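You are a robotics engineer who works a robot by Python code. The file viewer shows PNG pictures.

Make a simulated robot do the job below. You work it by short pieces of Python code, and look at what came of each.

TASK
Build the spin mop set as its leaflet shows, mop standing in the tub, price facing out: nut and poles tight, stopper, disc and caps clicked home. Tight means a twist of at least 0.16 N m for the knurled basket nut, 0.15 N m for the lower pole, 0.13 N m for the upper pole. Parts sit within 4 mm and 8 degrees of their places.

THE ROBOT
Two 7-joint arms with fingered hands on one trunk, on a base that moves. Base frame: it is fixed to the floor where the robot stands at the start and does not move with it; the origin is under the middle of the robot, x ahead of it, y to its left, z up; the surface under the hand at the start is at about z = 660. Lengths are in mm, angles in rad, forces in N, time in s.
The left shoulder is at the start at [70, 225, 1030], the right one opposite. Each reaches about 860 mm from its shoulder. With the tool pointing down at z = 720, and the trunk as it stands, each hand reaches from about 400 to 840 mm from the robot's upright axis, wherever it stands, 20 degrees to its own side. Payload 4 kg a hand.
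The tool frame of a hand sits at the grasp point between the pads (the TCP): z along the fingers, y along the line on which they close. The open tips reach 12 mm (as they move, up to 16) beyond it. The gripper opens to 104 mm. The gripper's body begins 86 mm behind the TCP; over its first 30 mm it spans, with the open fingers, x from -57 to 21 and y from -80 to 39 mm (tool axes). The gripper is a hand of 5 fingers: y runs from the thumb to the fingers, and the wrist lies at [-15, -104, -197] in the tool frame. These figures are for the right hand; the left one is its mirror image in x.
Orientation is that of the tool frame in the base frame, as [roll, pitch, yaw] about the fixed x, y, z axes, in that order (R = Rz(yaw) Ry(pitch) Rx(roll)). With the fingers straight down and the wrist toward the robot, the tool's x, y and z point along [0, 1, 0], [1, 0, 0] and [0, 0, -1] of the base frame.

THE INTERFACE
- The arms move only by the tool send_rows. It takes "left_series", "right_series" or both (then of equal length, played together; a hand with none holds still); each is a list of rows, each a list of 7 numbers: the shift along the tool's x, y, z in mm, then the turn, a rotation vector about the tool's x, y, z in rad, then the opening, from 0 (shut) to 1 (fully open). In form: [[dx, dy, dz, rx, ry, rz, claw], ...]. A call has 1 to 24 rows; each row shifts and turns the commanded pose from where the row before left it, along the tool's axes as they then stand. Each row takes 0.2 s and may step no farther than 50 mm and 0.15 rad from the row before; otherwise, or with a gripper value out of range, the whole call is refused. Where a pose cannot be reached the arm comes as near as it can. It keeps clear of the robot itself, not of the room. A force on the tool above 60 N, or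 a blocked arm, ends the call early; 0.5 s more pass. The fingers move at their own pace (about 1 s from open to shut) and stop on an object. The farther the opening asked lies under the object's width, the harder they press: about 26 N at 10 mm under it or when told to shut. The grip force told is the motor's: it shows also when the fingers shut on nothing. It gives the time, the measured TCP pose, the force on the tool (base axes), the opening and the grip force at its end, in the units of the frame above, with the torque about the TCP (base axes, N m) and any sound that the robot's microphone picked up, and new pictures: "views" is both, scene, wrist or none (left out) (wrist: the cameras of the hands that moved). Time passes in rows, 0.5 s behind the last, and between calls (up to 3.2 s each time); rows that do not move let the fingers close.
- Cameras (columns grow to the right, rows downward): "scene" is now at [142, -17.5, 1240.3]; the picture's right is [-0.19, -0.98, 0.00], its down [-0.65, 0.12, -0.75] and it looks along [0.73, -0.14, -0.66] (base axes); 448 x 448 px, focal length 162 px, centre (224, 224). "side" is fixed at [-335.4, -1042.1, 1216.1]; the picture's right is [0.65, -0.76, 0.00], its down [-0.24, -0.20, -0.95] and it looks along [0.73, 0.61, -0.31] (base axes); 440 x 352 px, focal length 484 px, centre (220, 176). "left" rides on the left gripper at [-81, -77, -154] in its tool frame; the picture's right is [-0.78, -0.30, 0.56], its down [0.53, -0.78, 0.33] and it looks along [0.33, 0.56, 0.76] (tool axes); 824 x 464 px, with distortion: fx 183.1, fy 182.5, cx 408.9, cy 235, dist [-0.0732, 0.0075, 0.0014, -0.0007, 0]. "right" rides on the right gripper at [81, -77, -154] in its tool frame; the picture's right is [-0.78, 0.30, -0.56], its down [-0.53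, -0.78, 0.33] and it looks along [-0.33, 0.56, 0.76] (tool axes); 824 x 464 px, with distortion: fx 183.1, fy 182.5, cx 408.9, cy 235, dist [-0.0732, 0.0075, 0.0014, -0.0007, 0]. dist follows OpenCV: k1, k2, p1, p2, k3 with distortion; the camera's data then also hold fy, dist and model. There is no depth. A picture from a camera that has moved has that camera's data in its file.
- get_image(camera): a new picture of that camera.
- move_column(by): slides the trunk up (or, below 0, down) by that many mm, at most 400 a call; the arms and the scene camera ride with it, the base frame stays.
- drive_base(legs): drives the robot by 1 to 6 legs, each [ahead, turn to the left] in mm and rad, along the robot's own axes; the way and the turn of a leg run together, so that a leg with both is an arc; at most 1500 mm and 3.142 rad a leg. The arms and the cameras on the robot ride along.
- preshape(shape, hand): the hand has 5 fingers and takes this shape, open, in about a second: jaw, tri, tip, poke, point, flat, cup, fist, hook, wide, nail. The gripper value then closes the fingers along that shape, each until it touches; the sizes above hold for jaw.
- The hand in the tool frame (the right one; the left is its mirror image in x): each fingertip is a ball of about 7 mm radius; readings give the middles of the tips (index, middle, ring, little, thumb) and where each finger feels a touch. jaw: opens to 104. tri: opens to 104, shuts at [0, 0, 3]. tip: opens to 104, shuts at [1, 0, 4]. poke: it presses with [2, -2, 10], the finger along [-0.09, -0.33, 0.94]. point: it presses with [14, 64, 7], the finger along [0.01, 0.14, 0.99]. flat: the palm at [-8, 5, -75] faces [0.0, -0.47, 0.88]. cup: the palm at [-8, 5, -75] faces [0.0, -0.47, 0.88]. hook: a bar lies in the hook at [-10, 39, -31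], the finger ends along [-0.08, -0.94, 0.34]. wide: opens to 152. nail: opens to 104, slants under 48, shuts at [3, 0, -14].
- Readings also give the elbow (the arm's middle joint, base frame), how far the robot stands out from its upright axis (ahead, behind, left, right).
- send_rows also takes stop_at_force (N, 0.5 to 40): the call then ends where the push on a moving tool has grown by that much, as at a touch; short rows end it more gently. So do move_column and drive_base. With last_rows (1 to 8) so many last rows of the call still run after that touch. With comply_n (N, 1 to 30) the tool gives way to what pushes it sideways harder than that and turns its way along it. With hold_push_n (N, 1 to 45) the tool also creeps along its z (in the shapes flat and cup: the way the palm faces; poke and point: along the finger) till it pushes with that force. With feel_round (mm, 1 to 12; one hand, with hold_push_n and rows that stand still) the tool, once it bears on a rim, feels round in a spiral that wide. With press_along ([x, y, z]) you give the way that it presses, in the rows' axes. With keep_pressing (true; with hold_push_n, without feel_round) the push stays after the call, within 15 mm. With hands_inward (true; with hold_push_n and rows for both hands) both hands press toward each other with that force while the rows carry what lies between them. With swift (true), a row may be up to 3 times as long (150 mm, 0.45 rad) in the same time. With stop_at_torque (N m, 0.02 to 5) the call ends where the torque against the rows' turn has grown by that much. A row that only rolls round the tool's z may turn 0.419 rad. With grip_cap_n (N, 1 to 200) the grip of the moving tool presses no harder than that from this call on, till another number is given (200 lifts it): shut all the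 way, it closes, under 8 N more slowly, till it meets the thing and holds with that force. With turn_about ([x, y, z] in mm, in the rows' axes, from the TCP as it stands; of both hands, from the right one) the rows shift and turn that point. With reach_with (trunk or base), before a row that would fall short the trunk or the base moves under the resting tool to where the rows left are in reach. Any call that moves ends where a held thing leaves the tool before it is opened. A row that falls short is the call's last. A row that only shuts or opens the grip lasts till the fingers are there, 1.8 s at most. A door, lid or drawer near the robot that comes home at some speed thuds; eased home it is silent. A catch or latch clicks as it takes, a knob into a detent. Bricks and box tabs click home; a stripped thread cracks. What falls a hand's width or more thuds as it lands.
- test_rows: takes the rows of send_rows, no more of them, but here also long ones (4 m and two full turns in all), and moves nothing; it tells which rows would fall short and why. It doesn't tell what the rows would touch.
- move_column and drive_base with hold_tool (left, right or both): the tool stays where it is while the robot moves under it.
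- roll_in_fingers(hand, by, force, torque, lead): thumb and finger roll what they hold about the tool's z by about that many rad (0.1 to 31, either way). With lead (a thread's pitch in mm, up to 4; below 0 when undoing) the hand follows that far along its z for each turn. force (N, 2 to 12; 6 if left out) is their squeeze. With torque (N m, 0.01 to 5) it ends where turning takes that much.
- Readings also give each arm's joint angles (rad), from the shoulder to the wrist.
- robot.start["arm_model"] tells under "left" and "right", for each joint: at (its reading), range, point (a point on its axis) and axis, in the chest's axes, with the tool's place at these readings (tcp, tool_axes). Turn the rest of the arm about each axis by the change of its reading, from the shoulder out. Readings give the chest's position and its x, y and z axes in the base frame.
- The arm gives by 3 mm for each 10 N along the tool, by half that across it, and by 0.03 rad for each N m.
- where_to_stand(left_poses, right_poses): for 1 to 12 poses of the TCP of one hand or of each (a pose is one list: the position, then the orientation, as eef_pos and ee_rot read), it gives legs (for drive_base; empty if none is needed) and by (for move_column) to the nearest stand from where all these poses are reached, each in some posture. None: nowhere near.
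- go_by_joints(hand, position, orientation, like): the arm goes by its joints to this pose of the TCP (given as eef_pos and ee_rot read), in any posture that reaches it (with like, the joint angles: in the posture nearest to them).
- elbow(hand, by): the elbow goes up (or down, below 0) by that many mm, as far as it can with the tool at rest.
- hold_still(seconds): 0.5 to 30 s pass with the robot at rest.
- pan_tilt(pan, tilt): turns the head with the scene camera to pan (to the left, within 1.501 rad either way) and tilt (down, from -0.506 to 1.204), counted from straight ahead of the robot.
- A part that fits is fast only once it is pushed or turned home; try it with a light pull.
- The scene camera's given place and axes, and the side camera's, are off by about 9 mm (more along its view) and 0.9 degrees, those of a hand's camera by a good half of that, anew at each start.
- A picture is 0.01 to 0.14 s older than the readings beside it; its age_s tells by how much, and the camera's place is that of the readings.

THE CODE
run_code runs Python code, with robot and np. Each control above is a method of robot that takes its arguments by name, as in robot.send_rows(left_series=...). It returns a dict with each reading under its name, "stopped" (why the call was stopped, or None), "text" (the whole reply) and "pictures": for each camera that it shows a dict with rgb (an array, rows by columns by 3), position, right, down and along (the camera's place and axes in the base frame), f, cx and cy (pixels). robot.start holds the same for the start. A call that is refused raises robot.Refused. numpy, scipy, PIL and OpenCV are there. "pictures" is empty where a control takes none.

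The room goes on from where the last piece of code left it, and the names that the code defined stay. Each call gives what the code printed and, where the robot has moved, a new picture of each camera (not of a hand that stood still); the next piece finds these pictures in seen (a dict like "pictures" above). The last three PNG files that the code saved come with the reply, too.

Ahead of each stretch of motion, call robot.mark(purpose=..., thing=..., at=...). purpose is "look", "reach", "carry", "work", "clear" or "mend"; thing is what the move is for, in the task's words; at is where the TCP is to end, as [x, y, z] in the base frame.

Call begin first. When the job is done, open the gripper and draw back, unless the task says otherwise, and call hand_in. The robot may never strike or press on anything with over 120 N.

Request:
begin()

```text
The code runs in /workdir/runs/start0.
time_s: 0.0
left_eef_pos: [471.7, 315.8, 977.8]
left_ee_rot: [-3.141, 0.001, 1.571]
left_contact_force: [0.5, 0.0, 0.2]
left_wrist_torque: [-0.01, -0.01, 0.0]
left_finger_gap: 103.8
left_grasp_force: 0.1
left_shape: jaw
left_fingertips: [[-6.0, 58.1, 3.4], [11.0, 58.9, 4.1], [28.7, 60.2, -1.3], [42.3, 57.3, -19.2], [-0.9, -58.8, 1.5]]
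left_joint angles: [0.981, 0.923, -0.234, 2.126, 1.103, -2.007, 0.637]
left_elbow: [250.7, 485.0, 931.3]
right_eef_pos: [428.1, -105.5, 937.5]
right_ee_rot: [3.14, 0.0, 1.571]
right_contact_force: [0.2, 0.3, -0.5]
right_wrist_torque: [0.02, 0.01, -0.02]
right_finger_gap: 103.6
right_grasp_force: 0.1
right_shape: jaw
right_fingertips: [[6.6, 57.7, 2.8], [-10.8, 59.1, 4.2], [-27.3, 59.1, -0.1], [-42.7, 56.7, -19.3], [0.0, -58.9, 2.1]]
right_joint angles: [1.424, 0.606, -1.0, 2.316, 1.108, -2.011, 1.419]
right_elbow: [351.2, -400.7, 1000.6]
trunk travel left (down, up): [-525.0, 415.0]
robot x, y, heading: [-2.2, 1.9, 0.001]
stands out: [547.0, 270.0, 567.0, 475.0]
chest position: [0.4, 1.2, 1029.9]
chest axes: [[1.0, 0.0, -0.0002], [0.0, 1.0, -0.0001], [0.0002, 0.0001, 1.0]]
head pan, tilt: [-0.188, 0.726]
at 0 s; pictures: scene, right, left, side
```

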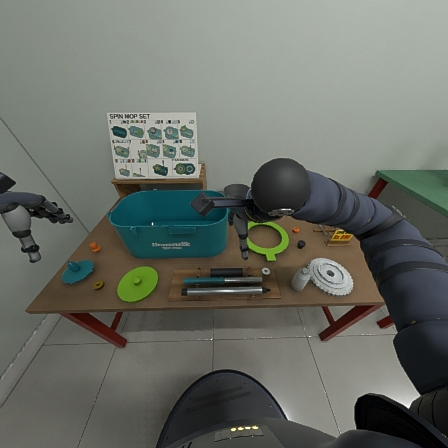

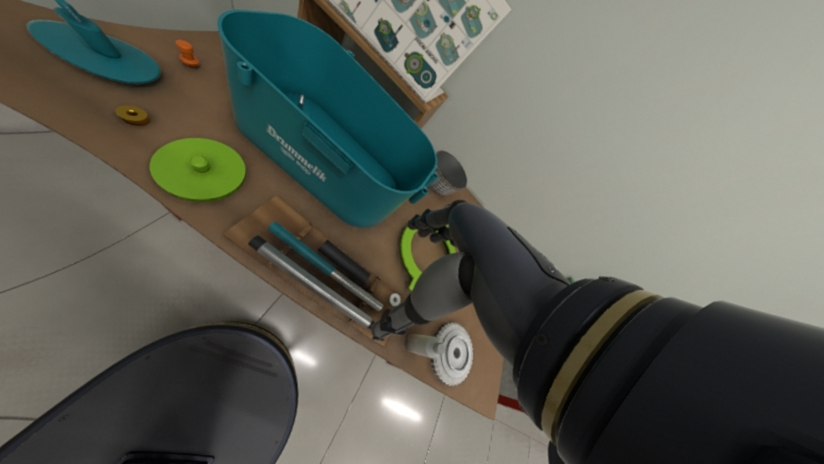

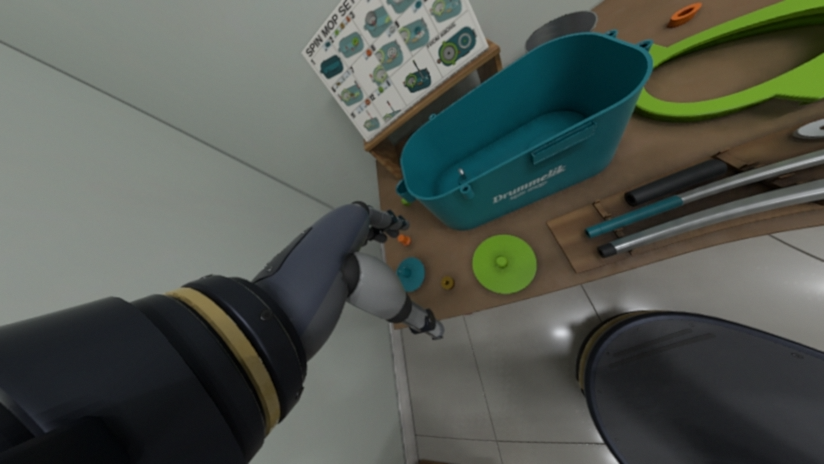

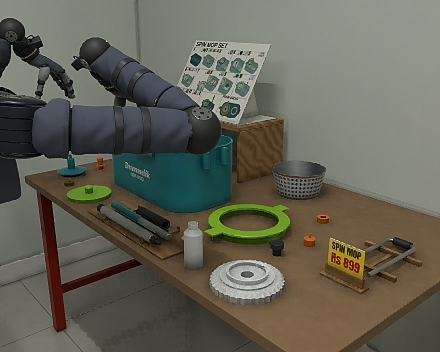

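```python
import numpy as np, cv2
from PIL import Image
print(robot.start.keys())
P=robot.start['pictures']
for k,v in P.items():
    print(k, {kk:(vv if kk!='rgb' else vv.shape) for kk,vv in v.items()})
def crop(img,box,scale,name):
    x0,y0,x1,y1=box
    im=Image.fromarray(np.asarray(img).astype(np.uint8)).crop(box).resize((int((x1-x0)*scale),int((y1-y0)*scale)),Image.BICUBIC)
    im.save(name)
crop(P['scene']['rgb'],(100,105,210,190),9,'a.png')
crop(P['left']['rgb'],(290,0,510,170),5,'b.png')
crop(P['side']['rgb'],(160,30,290,140),8,'c.png')
print(robot.start['arm_model'])
```

```text
dict_keys(['stopped', 'text', 'time_s', 'left_eef_pos', 'left_ee_rot', 'left_contact_force', 'left_wrist_torque', 'left_finger_gap', 'left_grasp_force', 'left_shape', 'left_fingertips', 'left_joint angles', 'left_elbow', 'right_eef_pos', 'right_ee_rot', 'right_contact_force', 'right_wrist_torque', 'right_finger_gap', 'right_grasp_force', 'right_shape', 'right_fingertips', 'right_joint angles', 'right_elbow', 'trunk travel left (down, up)', 'robot x, y, heading', 'stands out', 'chest position', 'chest axes', 'head pan, tilt', 'pictures', 'arm_model'])
scene {'position': array([ 142. ,  -17.5, 1240.3]), 'right': array([-1.882e-01, -9.821e-01,  1.000e-04]), 'down': array([-0.6526,  0.125 , -0.7474]), 'along': array([ 0.734 , -0.1407, -0.6644]), 'f': 162.3, 'cx': 224.0, 'cy': 224.0, 'age_s': 0.032, 'rgb': (448, 448, 3)}
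right {'position': array([ 352.7,  -25.6, 1092. ]), 'right': array([ 0.2951, -0.7764,  0.5569]), 'down': array([-0.7771, -0.5342, -0.3328]), 'along': array([ 0.5559, -0.3346, -0.761 ]), 'f': 183.1, 'cx': 408.9, 'cy': 235.0, 'fy': 182.5, 'dist': array([-0.0732,  0.0075,  0.0014, -0.0007,  0.    ]), 'model': 'radial', 'age_s': 0.029, 'rgb': (464, 824, 3)}
left {'position': array([ 393.7,  233.5, 1132.3]), 'right': array([-0.2962, -0.7763, -0.5565]), 'down': array([-0.7769,  0.5348, -0.3324]), 'along': array([ 0.5556,  0.3339, -0.7615]), 'f': 183.1, 'cx': 408.9, 'cy': 235.0, 'fy': 182.5, 'dist': array([-0.0732,  0.0075,  0.0014, -0.0007,  0.    ]), 'model': 'radial', 'age_s': 0.042, 'rgb': (464, 824, 3)}
side {'position': array([ -335.4, -1042.1,  1216.1]), 'right': array([ 0.6458, -0.7635,  0.    ]), 'down': array([-0.2389, -0.2021, -0.9498]), 'along': array([ 0.7252,  0.6133, -0.3129]), 'f': 483.6, 'cx': 220.0, 'cy': 176.0, 'age_s': 0.025, 'rgb': (352, 440, 3)}
{'left': {'at': [0.98018, 0.9231, -0.23422, 2.12511, 1.10305, -2.0073, 0.6367], 'range': [[-1.15192, 2.96706], [-0.40143, 2.56563], [-2.56563, 2.56563], [0.03491, 2.51327], [-2.86234, 2.86234], [-2.00713, 2.00713], [-3.00197, 3.00197]], 'point': [[69.8, 154.9, 0.1], [69.8, 224.9, 0.1], [119.5, 303.9, -33.1], [249.1, 485.3, -96.6], [297.4, 443.9, -17.9], [366.5, 330.3, 145.7], [399.6, 330.4, 101.8]], 'axis': [[0.0, -1.0, -0.0001], [0.5567, -0.0001, 0.8307], [-0.5012, -0.7976, 0.3358], [0.5152, -0.5868, -0.6247], [-0.3274, 0.5389, -0.7762], [-0.4747, -0.804, -0.358], [-0.602, -0.0001, 0.7985]], 'slides': [False, False, False, False, False, False, False], 'tcp': [471.0, 315.4, -51.5], 'tool_axes': [[0.0, 1.0, 0.0001], [1.0, 0.0, 0.0002], [0.0002, 0.0001, -1.0]]}, 'right': {'at': [1.42471, 0.60545, -1.00042, 2.31658, 1.10828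, -2.0101, 1.41825], 'range': [[-1.15192, 2.96706], [-0.40143, 2.56563], [-2.56563, 2.56563], [0.03491, 2.51327], [-2.86234, 2.86234], [-2.00713, 2.00713], [-3.00197, 3.00197]], 'point': [[69.8, -155.1, 0.1], [69.8, -225.1, 0.1], [150.4, -281.4, -11.8], [349.3, -399.1, -30.1], [354.3, -309.3, 16.3], [323.5, -120.7, 105.4], [356.6, -120.7, 61.5]], 'axis': [[0.0, -1.0, -0.0001], [-0.1454, 0.0001, -0.9894], [0.8135, -0.5691, -0.1196], [-0.1816, -0.444, 0.8774], [-0.1461, 0.8945, 0.4224], [0.7893, -0.152, 0.5949], [0.6019, 0.0001, -0.7985]], 'slides': [False, False, False, False, False, False, False], 'tcp': [428.0, -105.7, -91.9], 'tool_axes': [[0.0, 1.0, 0.0001], [1.0, 0.0, 0.0002], [0.0002, 0.0001, -1.0]]}}
at 0 s; pictures: a.png, b.png, c.png
```

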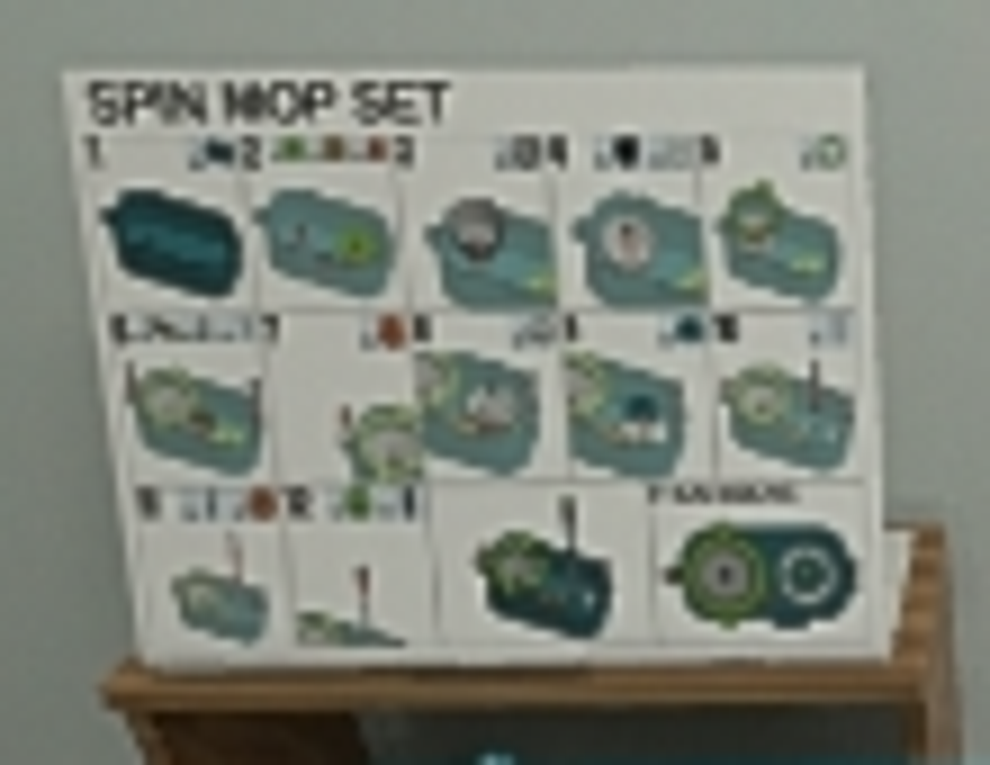

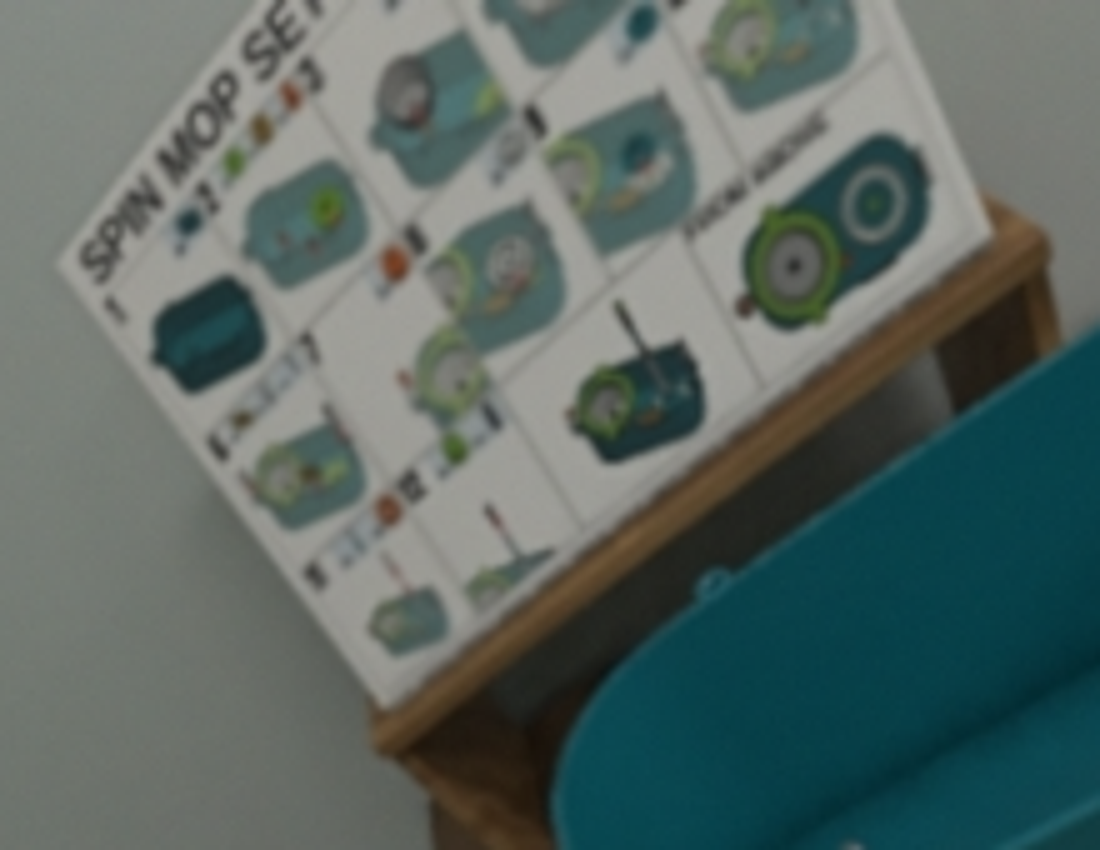

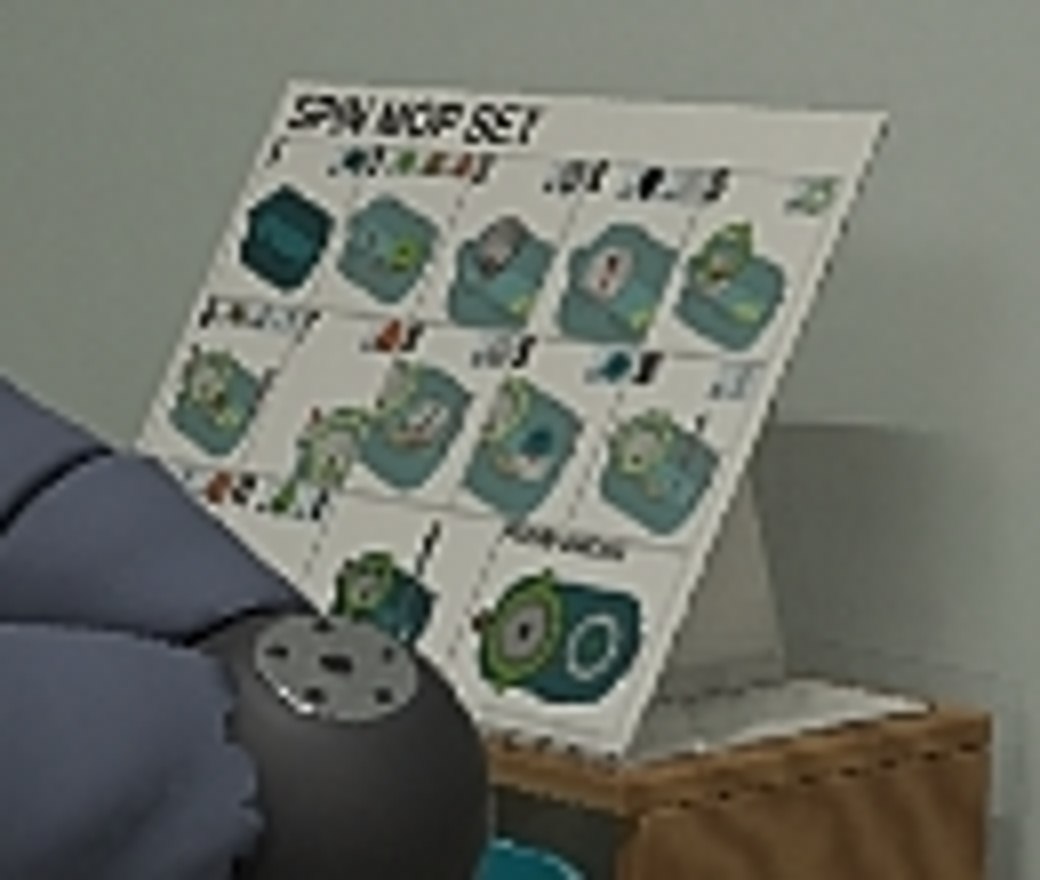

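```python
crop(P['scene']['rgb'],(20,170,220,320),6,'a.png')
crop(P['scene']['rgb'],(200,170,400,320),6,'b.png')
crop(P['side']['rgb'],(160,140,440,320),5,'c.png')
```

```text
at 0 s; pictures: a.png, b.png, c.png
```

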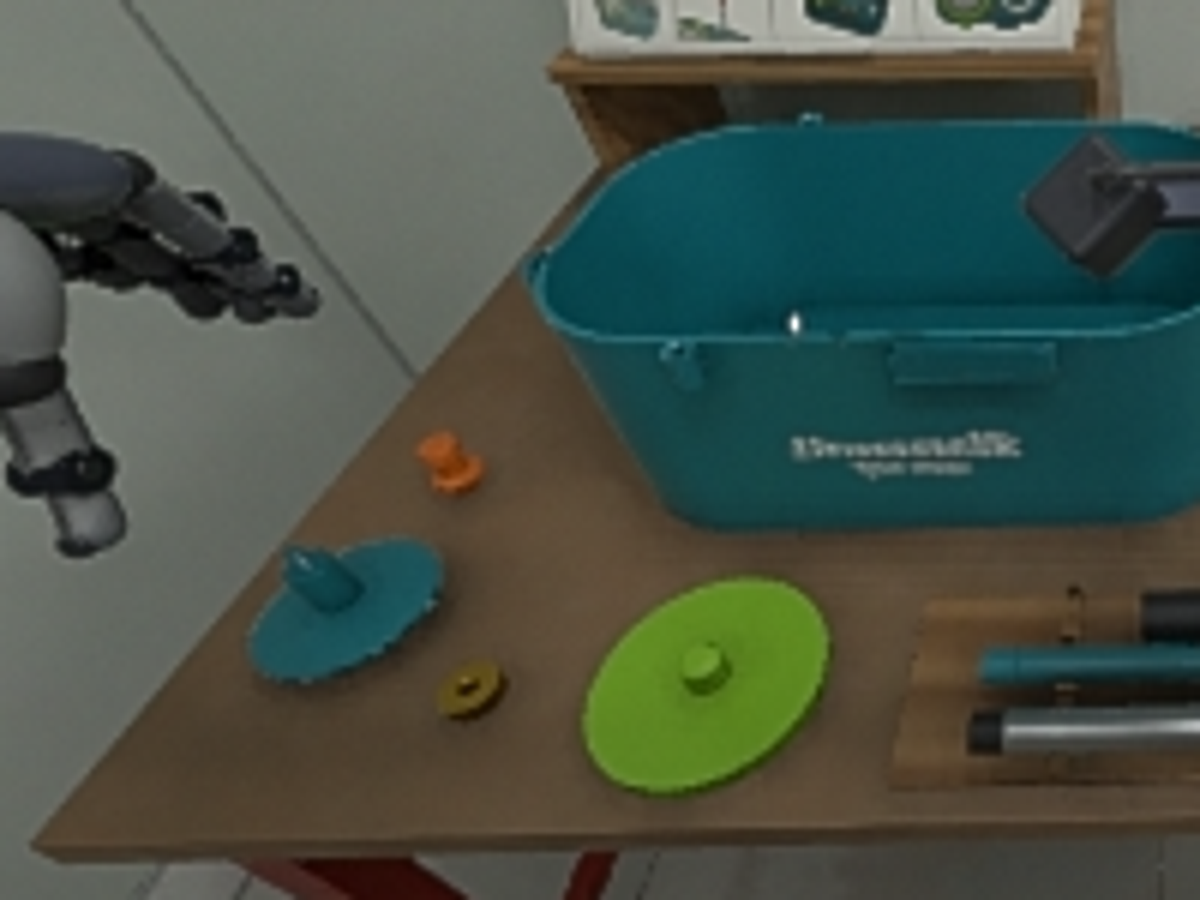

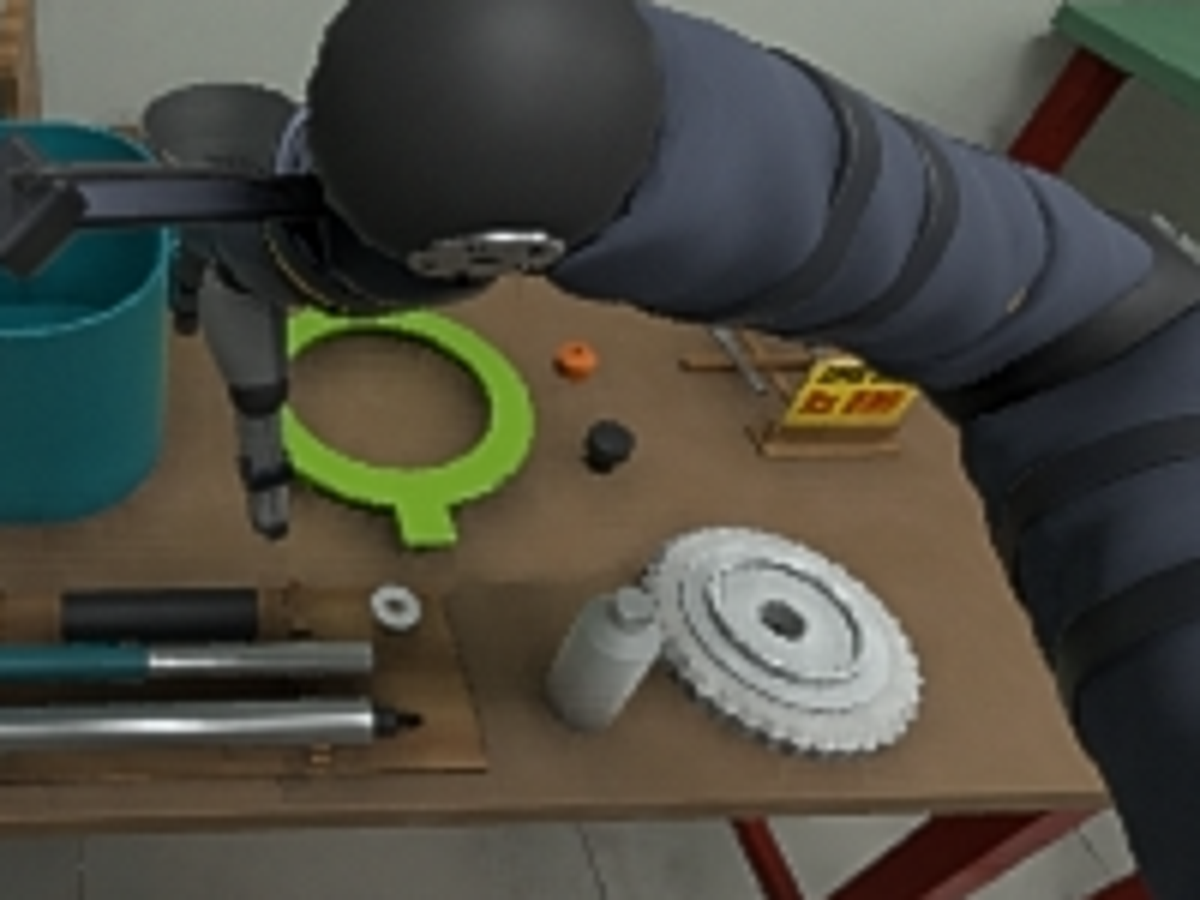

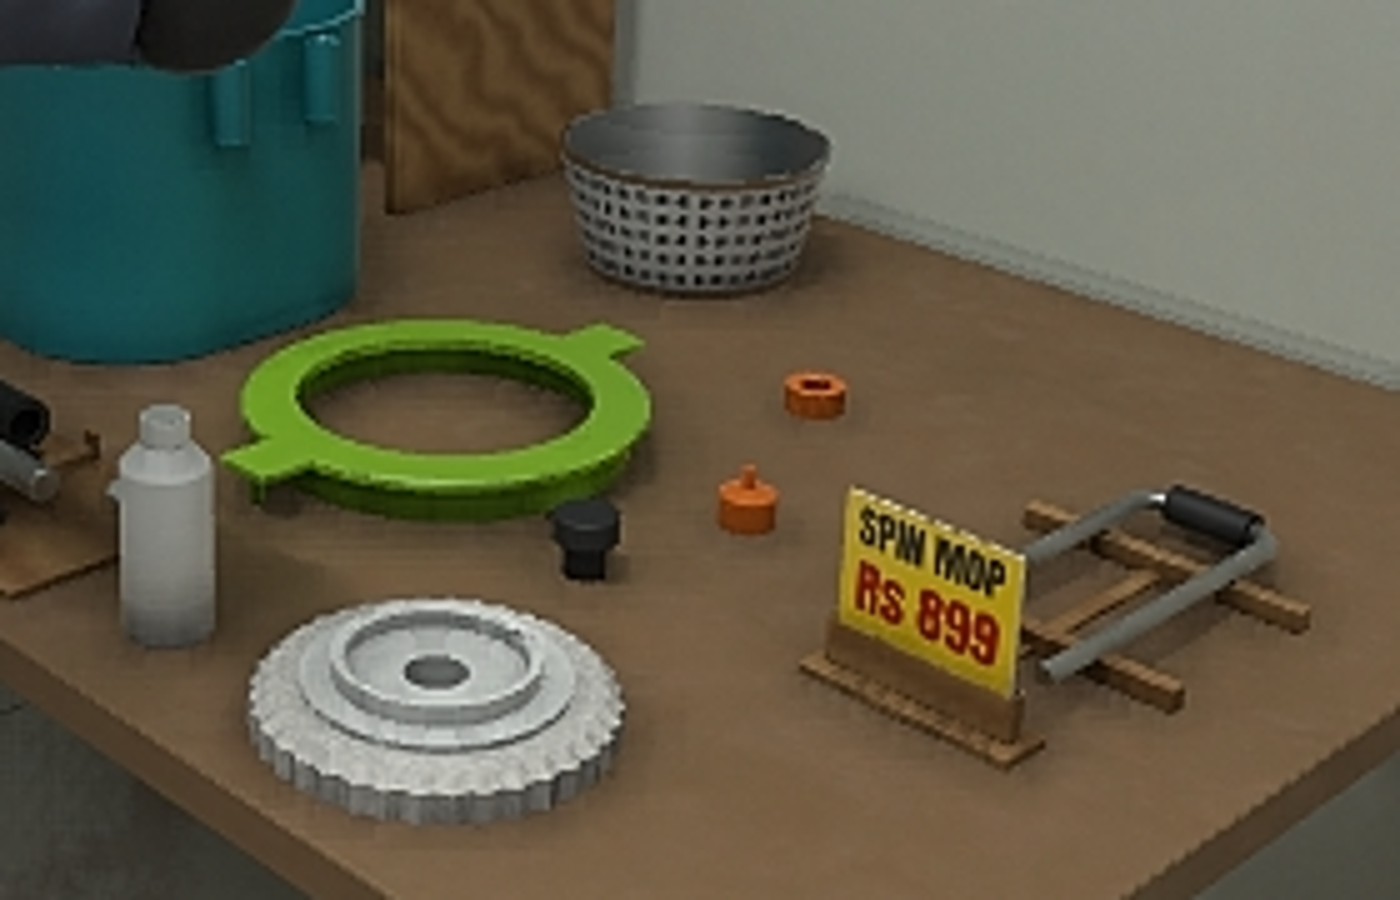

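```python
crop(P['right']['rgb'],(10,0,510,400),2.6,'a.png')
crop(P['left']['rgb'],(360,0,824,320),2.8,'b.png')
crop(P['side']['rgb'],(20,130,250,280),6,'c.png')
```

```text
at 0 s; pictures: a.png, b.png, c.png
```

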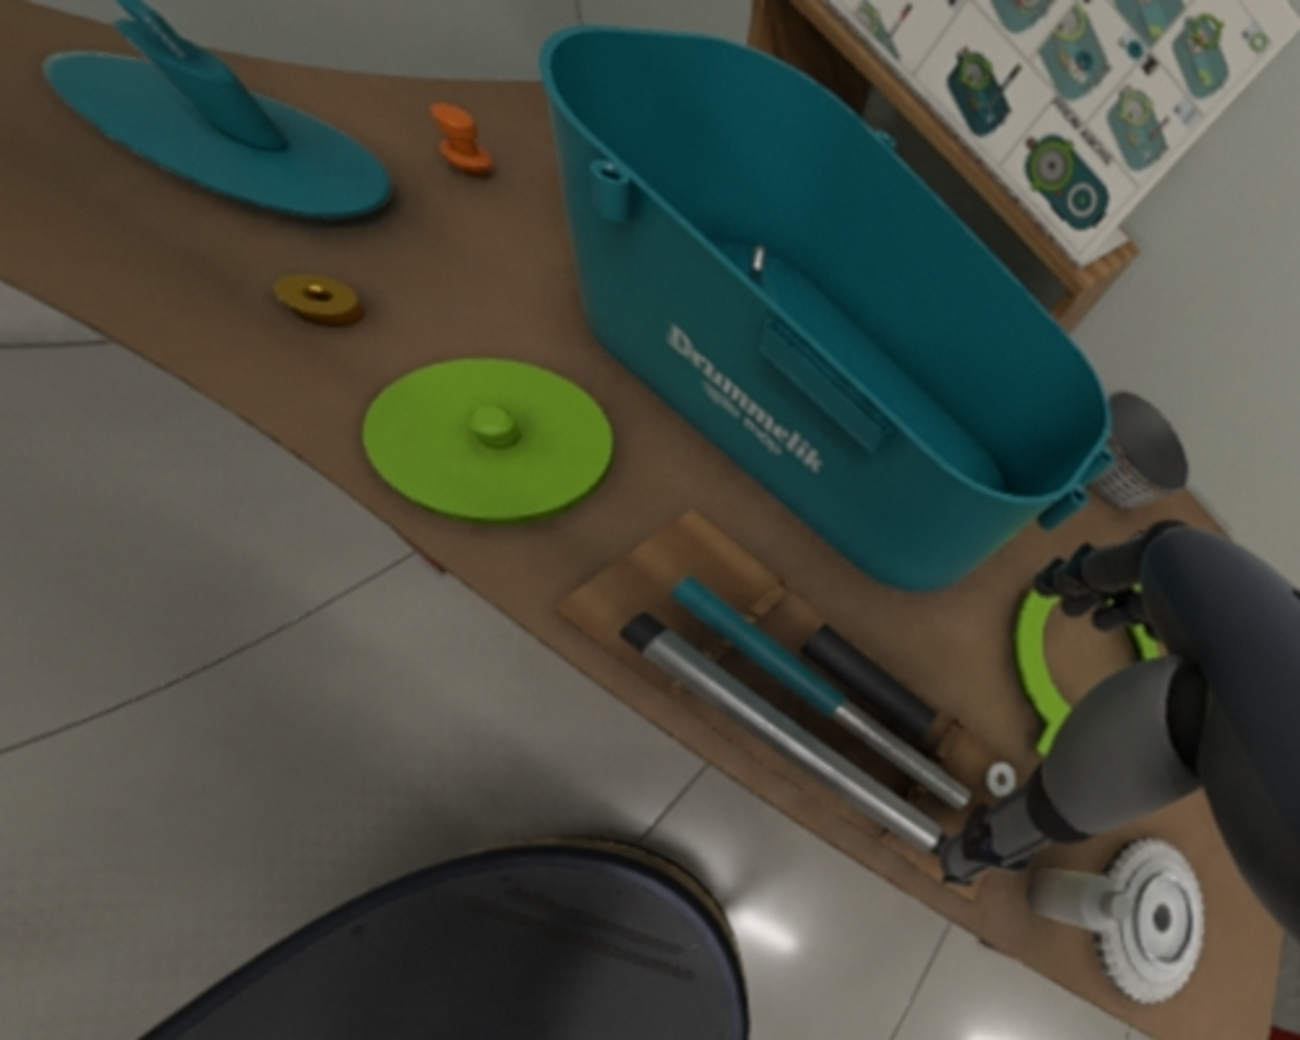

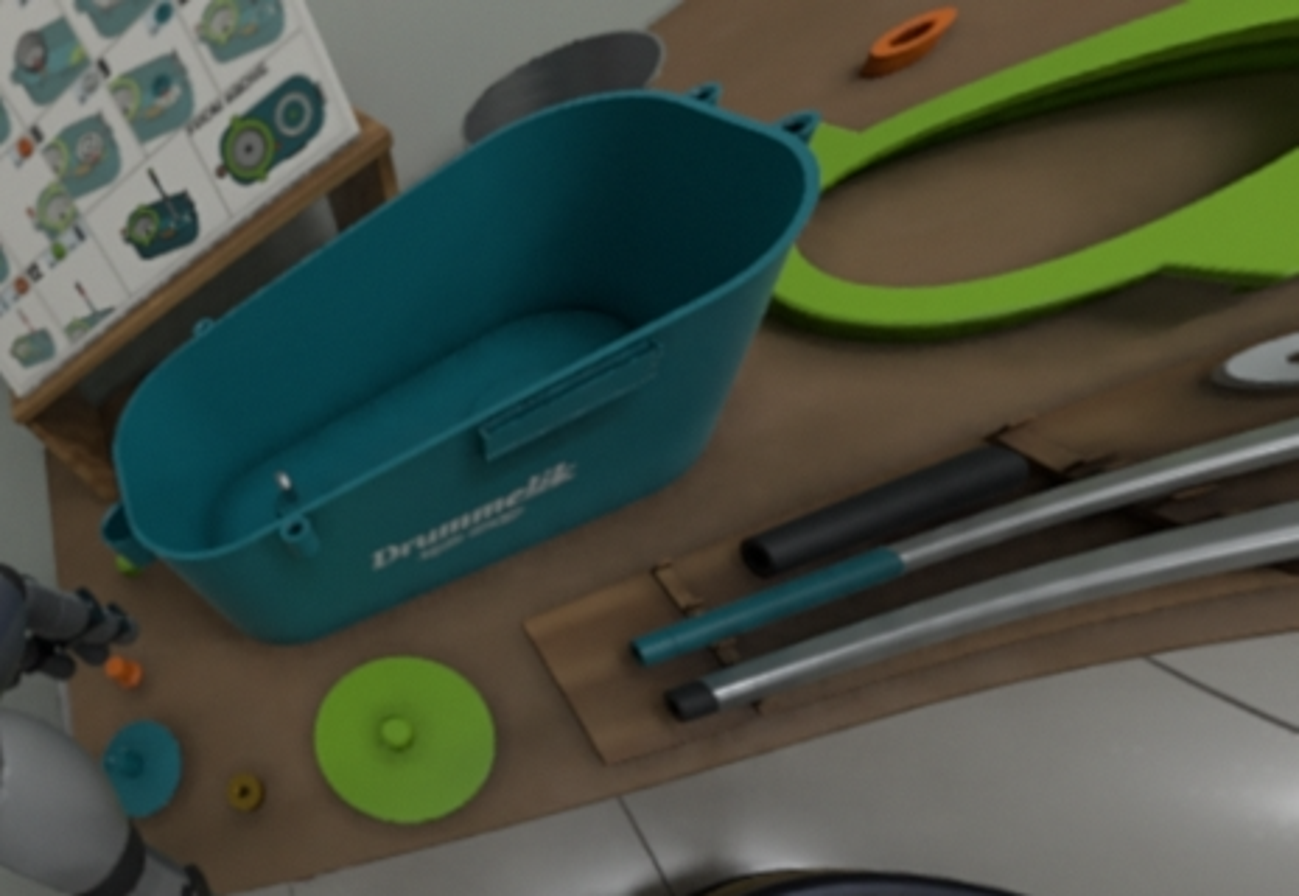

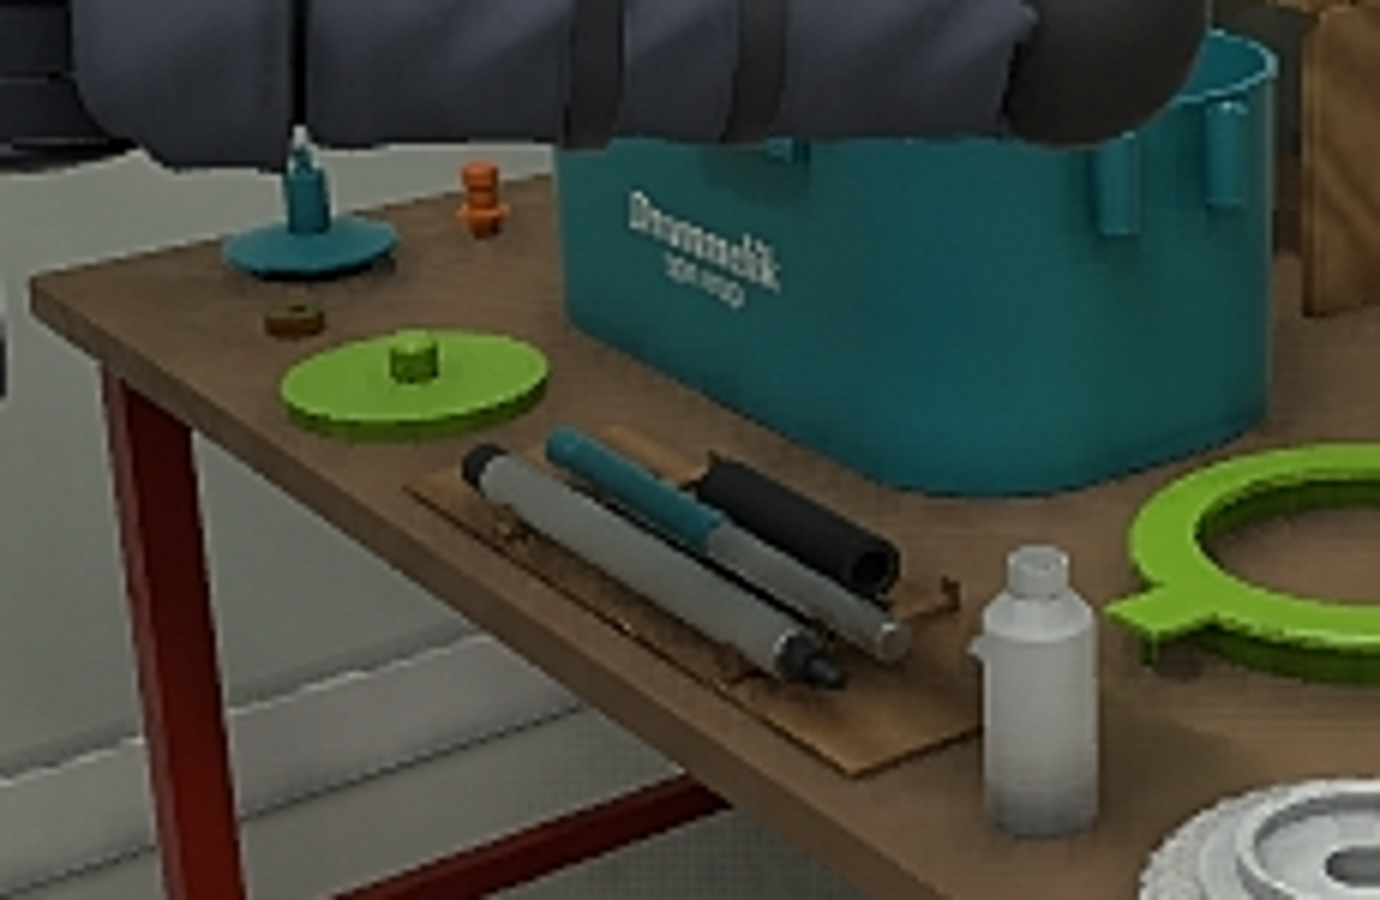

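```python
lib = r'''
import numpy as np, cv2
from PIL import Image, ImageDraw
from scipy.spatial.transform import Rotation as Rot, Slerp
np.set_printoptions(precision=2, suppress=True, linewidth=160)
def crop(img,box,scale,name,grid=0):
    x0,y0,x1,y1=box
    im=Image.fromarray(np.clip(np.asarray(img),0,255).astype(np.uint8)).crop(box).resize((int((x1-x0)*scale),int((y1-y0)*scale)),Image.BICUBIC)
    if grid:
        d=ImageDraw.Draw(im)
        for x in range((x0//grid+1)*grid,x1,grid):
            X=(x+0.5-x0)*scale; d.line([(X,0),(X,8)],fill=(255,255,0)); d.text((X+2,8),str(x),fill=(255,255,0))
        for y in range((y0//grid+1)*grid,y1,grid):
            Y=(y+0.5-y0)*scale; d.line([(0,Y),(8,Y)],fill=(255,255,0)); d.text((10,Y-4),str(y),fill=(255,255,0))
    if name: im.save(name)
    return im
def camR(c):
    M=np.array([c['right'],c['down'],c['along']],float).T
    U,S,Vt=np.linalg.svd(M); return U@Vt
def camK(c):
    return np.array([[c['f'],0,c['cx']],[0,c.get('fy',c['f']),c['cy']],[0,0,1.]])
def proj(c,X):
    X=np.atleast_2d(np.array(X,float)); p=(X-np.array(c['position']))@camR(c)
    x=p[:,0]/p[:,2]; y=p[:,1]/p[:,2]
    if 'dist' in c and c['dist'] is not None:
        k1,k2,p1,p2,k3=c['dist']; r2=x*x+y*y; f=1+k1*r2+k2*r2*r2+k3*r2**3
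        x,y=x*f+2*p1*x*y+p2*(r2+2*x*x), y*f+p1*(r2+2*y*y)+2*p2*x*y
    uv=np.stack([c['f']*x+c['cx'],c.get('fy',c['f'])*y+c['cy']],1)
    uv[p[:,2]<=1]=-9999
    return uv
def ray(c,uv):
    uv=np.atleast_2d(np.array(uv,float))
    xd=(uv[:,0]-c['cx'])/c['f']; yd=(uv[:,1]-c['cy'])/c.get('fy',c['f'])
    x=xd.copy(); y=yd.copy()
    if 'dist' in c and c['dist'] is not None:
        k1,k2,p1,p2,k3=c['dist']
        for i in range(60):
            r2=x*x+y*y; f=1+k1*r2+k2*r2*r2+k3*r2**3
            x,y=(xd-2*p1*x*y-p2*(r2+2*x*x))/f,(yd-p1*(r2+2*y*y)-2*p2*x*y)/f
    d=np.stack([x,y,np.ones_like(x)],1)@camR(c).T
    return d/np.linalg.norm(d,axis=1,keepdims=True)
def onz(c,uv,z):
    d=ray(c,uv); o=np.array(c['position'],float)
    t=(z-o[2])/d[:,2]; r=o+d*t[:,None]
    return r[0] if len(r)==1 else r
def tri(obs):
    A=np.zeros((3,3)); b=np.zeros(3)
    for c,uv in obs:
        d=ray(c,uv)[0]; M=np.eye(3)-np.outer(d,d); o=np.array(c['position'],float)
        A+=M; b+=M@o
    X=np.linalg.solve(A,b)
    return X,[float(np.linalg.norm(proj(c,X)[0]-np.array(uv))) for c,uv in obs]
def planeview(c,o,ex,ey,w,h,s,img=None):
    # image of plane: o + ex*i/s + ey*j/s
    i,j=np.meshgrid(np.arange(int(w*s))+0.5,np.arange(int(h*s))+0.5)
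    X=np.array(o,float)+np.array(ex,float)*(i.ravel()[:,None]/s)+np.array(ey,float)*(j.ravel()[:,None]/s)
    uv=proj(c,X).astype(np.float32)
    im=c['rgb'] if img is None else img
    return cv2.remap(np.asarray(im,np.float32),uv[:,0].reshape(i.shape),uv[:,1].reshape(i.shape),cv2.INTER_CUBIC)
def topview(c,z,x0,x1,y0,y1,s,name=None,grid=50,gain=1.0):
    # up = +x, left = +y
    a=planeview(c,[x1,y1,z],[0,-1,0],[-1,0,0],y1-y0,x1-x0,s)
    im=Image.fromarray(np.clip(a*gain,0,255).astype(np.uint8)); d=ImageDraw.Draw(im)
    if grid:
        xs=range(int(np.ceil(x0/grid))*grid,int(x1)+1,grid); ys=range(int(np.ceil(y0/grid))*grid,int(y1)+1,grid)
        for x in xs: d.text((2,(x1-x)*s-5),str(x),fill=(255,255,0))
        for y in ys: d.text(((y1-y)*s-10,2),str(y),fill=(255,255,0))
        for x in xs:
            for y in ys:
                u,v=(y1-y)*s,(x1-x)*s
                d.line([(u-3,v),(u+3,v)],fill=(255,255,0)); d.line([(u,v-3),(u,v+3)],fill=(255,255,0))
    if name: im.save(name)
    return im
def lookview(c,X,half,size=700,up=(0,0,1),name=None,gain=1.0,gamma=1.0):
    # virtual pinhole view centred on X, half = half width in mm at X
    o=np.array(c['position'],float); a=np.array(X,float)-o; D=np.linalg.norm(a); a/=D
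    r=np.cross(a,np.array(up,float)); r/=np.linalg.norm(r); dn=np.cross(a,r)
    s=size/(2*half)
    img=planeview(c,np.array(X,float)-r*half-dn*half,r,dn,2*half+1e-6,2*half+1e-6,s)
    img=255*np.clip(img*gain/255,0,1)**gamma
    v={'position':o,'right':r,'down':dn,'along':a,'f':D*s,'cx':size/2-0.5,'cy':size/2-0.5,'rgb':img}
    if name: Image.fromarray(img.astype(np.uint8)).save(name)
    return v
def tile(ims,name,cols=None):
    ims=[Image.fromarray(np.clip(i['rgb'],0,255).astype(np.uint8)) if isinstance(i,dict) else (Image.fromarray(np.clip(i,0,255).astype(np.uint8)) if isinstance(i,np.ndarray) else i) for i in ims]
    cols=cols or len(ims); w=max(i.width for i in ims); h=max(i.height for i in ims); rows=(len(ims)+cols-1)//cols
    o=Image.new('RGB',(w*cols,h*rows))
    for k,i in enumerate(ims): o.paste(i,((k%cols)*w,(k//cols)*h))
    o.save(name)
'''
open('lib.py','w').write(lib); exec(lib)
def snap(cam,n=6):
    acc=None
    for i in range(n):
        r=robot.get_image(camera=cam); c=r['pictures'][cam]
        a=np.asarray(c['rgb'],np.float32); acc=a if acc is None else acc+a
    c=dict(c); c['rgb']=acc/n; return c
r=robot.get_image(camera='scene'); print(r['text']); print(r.keys())
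S0=snap('scene'); D0=snap('side'); L0=snap('left'); R0=snap('right')
topview(S0,660,300,1100,-800,800,1.0,'a.png',100)
topview(D0,660,300,1100,-800,800,1.0,'b.png',100)
topview(R0,660,300,1100,-800,800,1.0,'c.png',100)
print(robot.get_image(camera='scene')['text'])
```

```text
taken
dict_keys(['stopped', 'text', 'taken', 'pictures'])
taken
at 0 s; pictures: a.png, b.png, c.png
```

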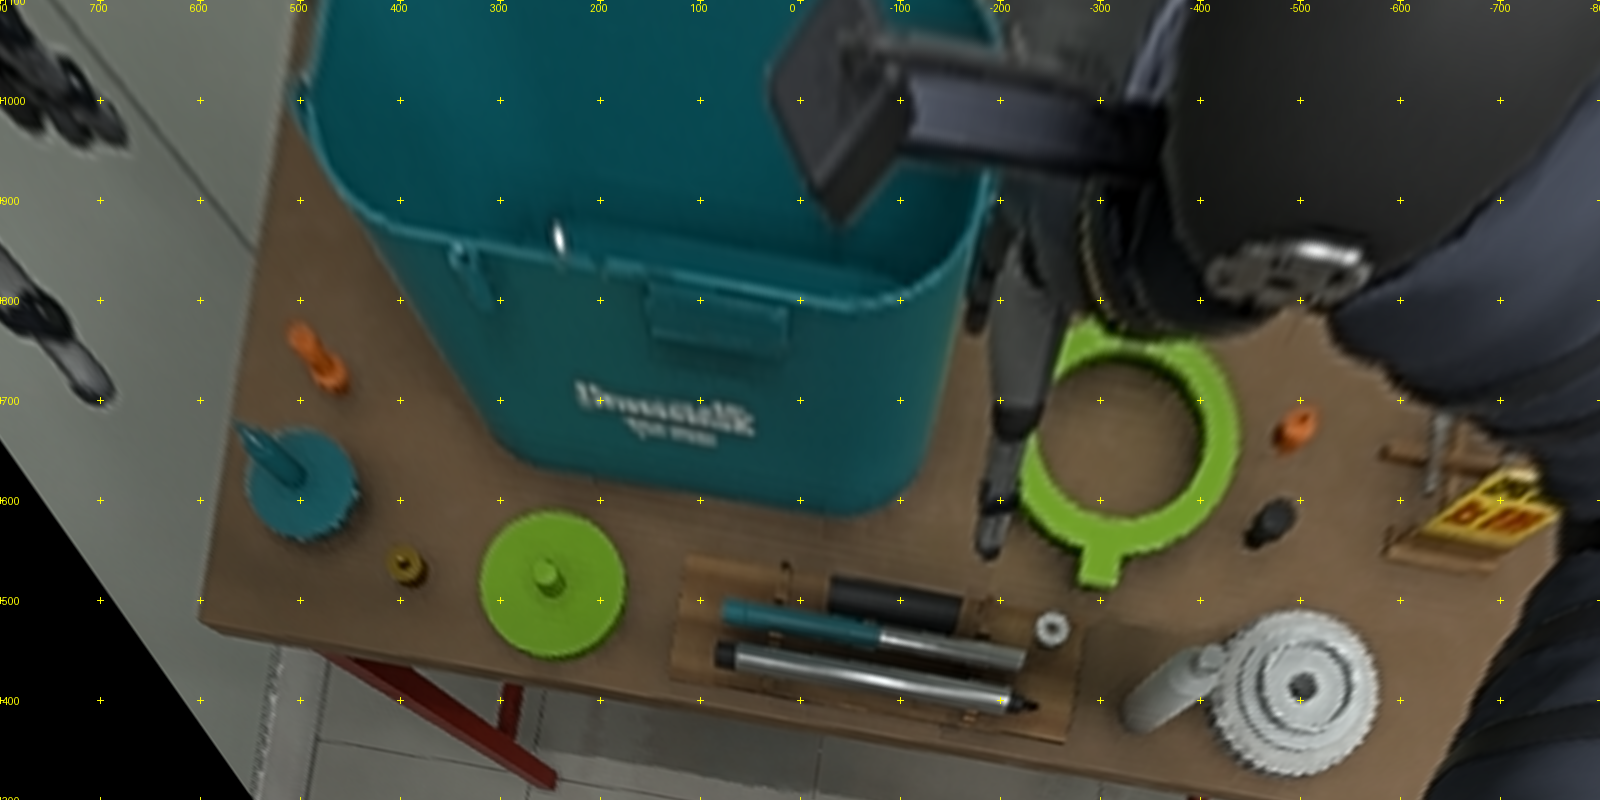

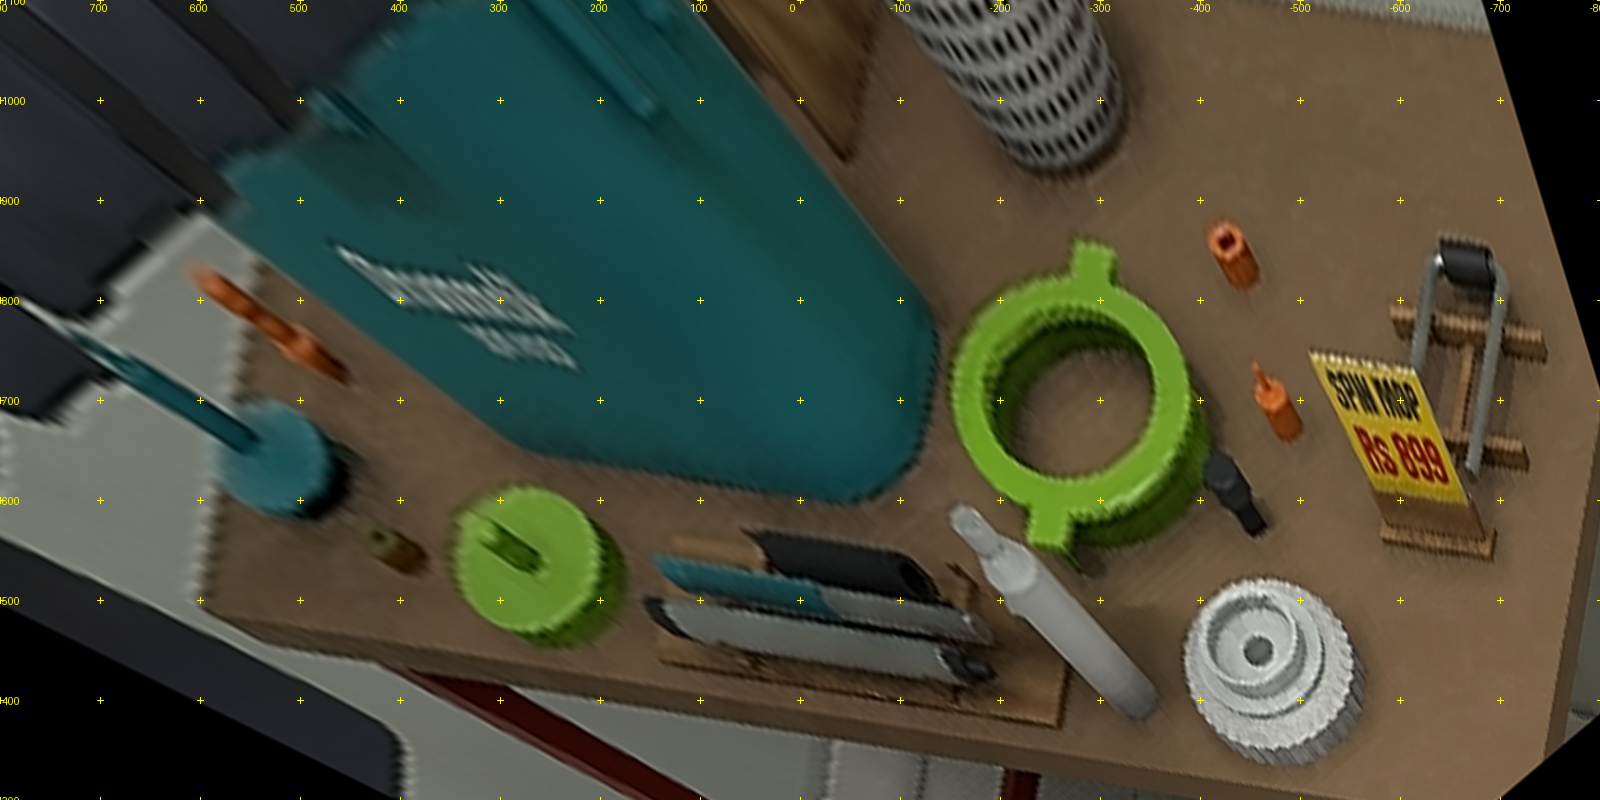

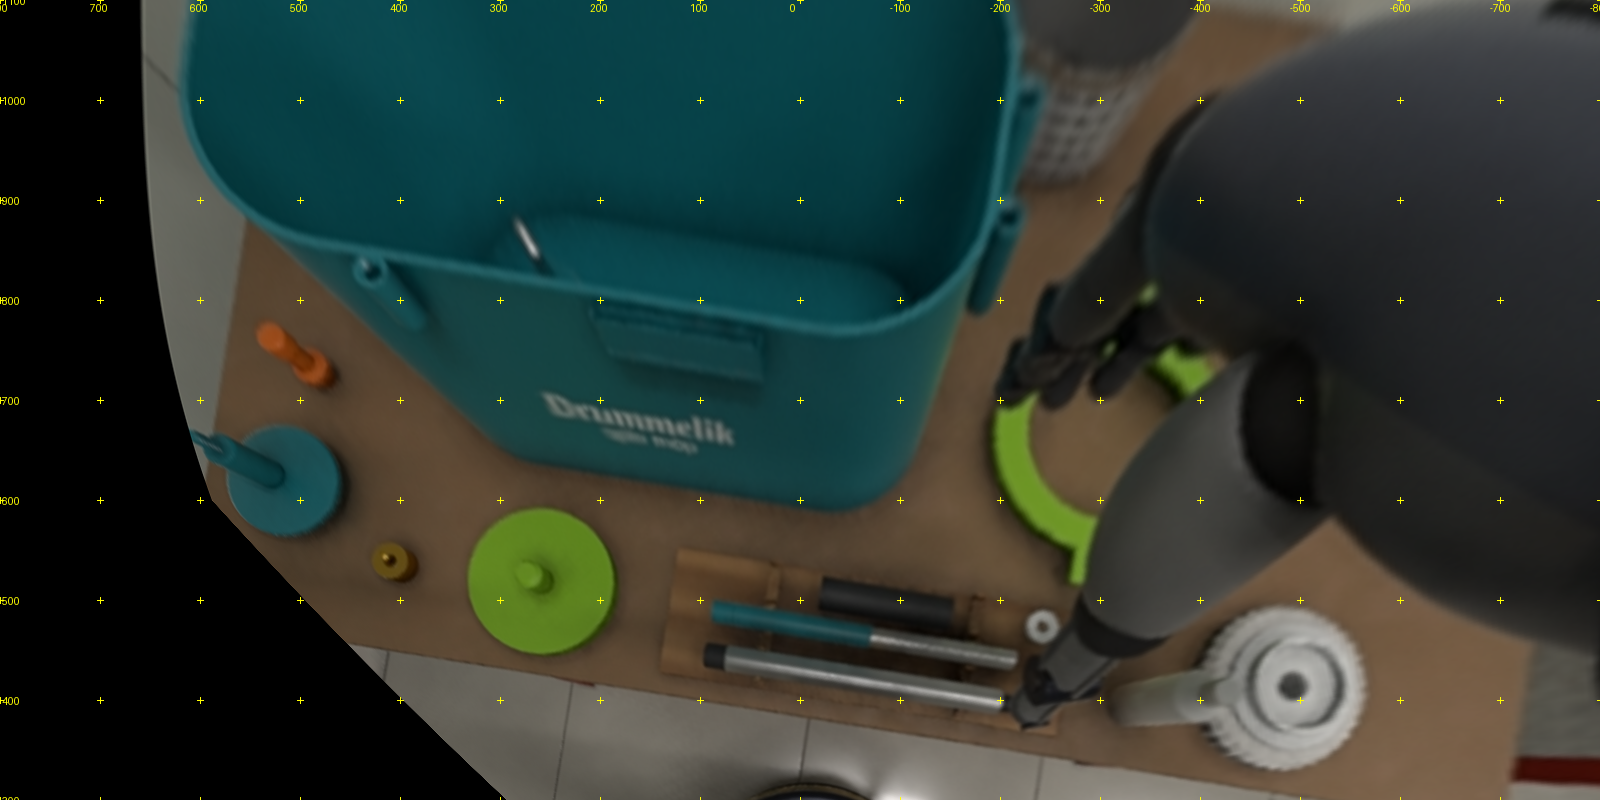

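```python
h=np.array([.5,.5])
TL=tri([(S0,np.array((107.0,112.8))-h),(D0,np.array((196,40.25))-h),(L0,np.array((301.6,53))-h)])
TR=tri([(S0,np.array((196.1,112.3))-h),(D0,np.array((271.25,44.4))-h)])
BR=tri([(S0,np.array((198.9,177.8))-h),(D0,np.array((237.75,125))-h),(L0,np.array((489,47))-h)])
BL=tri([(S0,np.array((115.8,178.9))-h),(L0,np.array((367,141.6))-h)])
for n,v in zip('TL TR BR BL'.split(),(TL,TR,BR,BL)): print(n,v)
# spindle top, front socket
sp=tri([(S0,np.array((20+795/6,170+313/6))-h),(R0,np.array((10+760/2.6,248/2.6))-h),(L0,np.array((360+281/2.8,474/2.8))-h)]);print('spindle',sp)
fs=tri([(S0,np.array((20+677/6,170+350/6))-h),(R0,np.array((10+610/2.6,172/2.6))-h),(L0,np.array((360+294/2.8,527/2.8))-h)]);print('front socket',fs)
bs=tri([(S0,np.array((20+810/6,170+120/6))-h),(R0,np.array((10+884/2.6,137/2.6))-h),(L0,np.array((360+205/2.8,326/2.8))-h)]);print('back socket',bs)
ex=(TR[0]-TL[0]+BR[0]-BL[0]);W=np.linalg.norm(ex)/2;ex/=np.linalg.norm(ex)
ey=(BL[0]-TL[0]+BR[0]-TR[0]);H=np.linalg.norm(ey)/2;ey/=np.linalg.norm(ey)
print(W,H,ex,ey)
a=planeview(L0,TL[0]-ex*10-ey*10,ex,ey,W+20,H+20,3.5); Image.fromarray(np.clip(a*1.3,0,255).astype(np.uint8)).save('a.png')
topview(L0,660,300,1100,-500,800,1.0,'b.png',100)
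topview(L0,840,500,950,-200,450,2.0,'c.png',50,gain=1.5)
```

```text
TL (array([1156.55,  351.37, 1124.25]), [0.8821853496249346, 0.7551331801295785, 1.72637670023537])
TR (array([1095.51,  -60.84, 1125.8 ]), [0.29391306499964254, 0.3516975370380627])
BR (array([938.77, -38.5 , 864.38]), [0.5449142739009896, 1.0001274124612838, 1.2018206625545902])
BL (array([968.37, 364.19, 880.45]), [0.021098200685620683, 0.033666594289912574])
spindle (array([731.92, 195.15, 776.9 ]), [1.112279033701245, 1.961042390413251, 0.47379604982002593])
front socket (array([609.1 , 218.82, 857.7 ]), [0.890926363806152, 1.6513351462924508, 0.7667794897164114])
back socket (array([851.51, 174.03, 864.35]), [0.7072392460671879, 1.2766523617334713, 0.5873006608432351])
410.02672323258247 306.37546044931037 [-0.11 -0.99 -0.02] [-0.56  0.06 -0.82]
at 0 s; pictures: a.png, b.png, c.png
```

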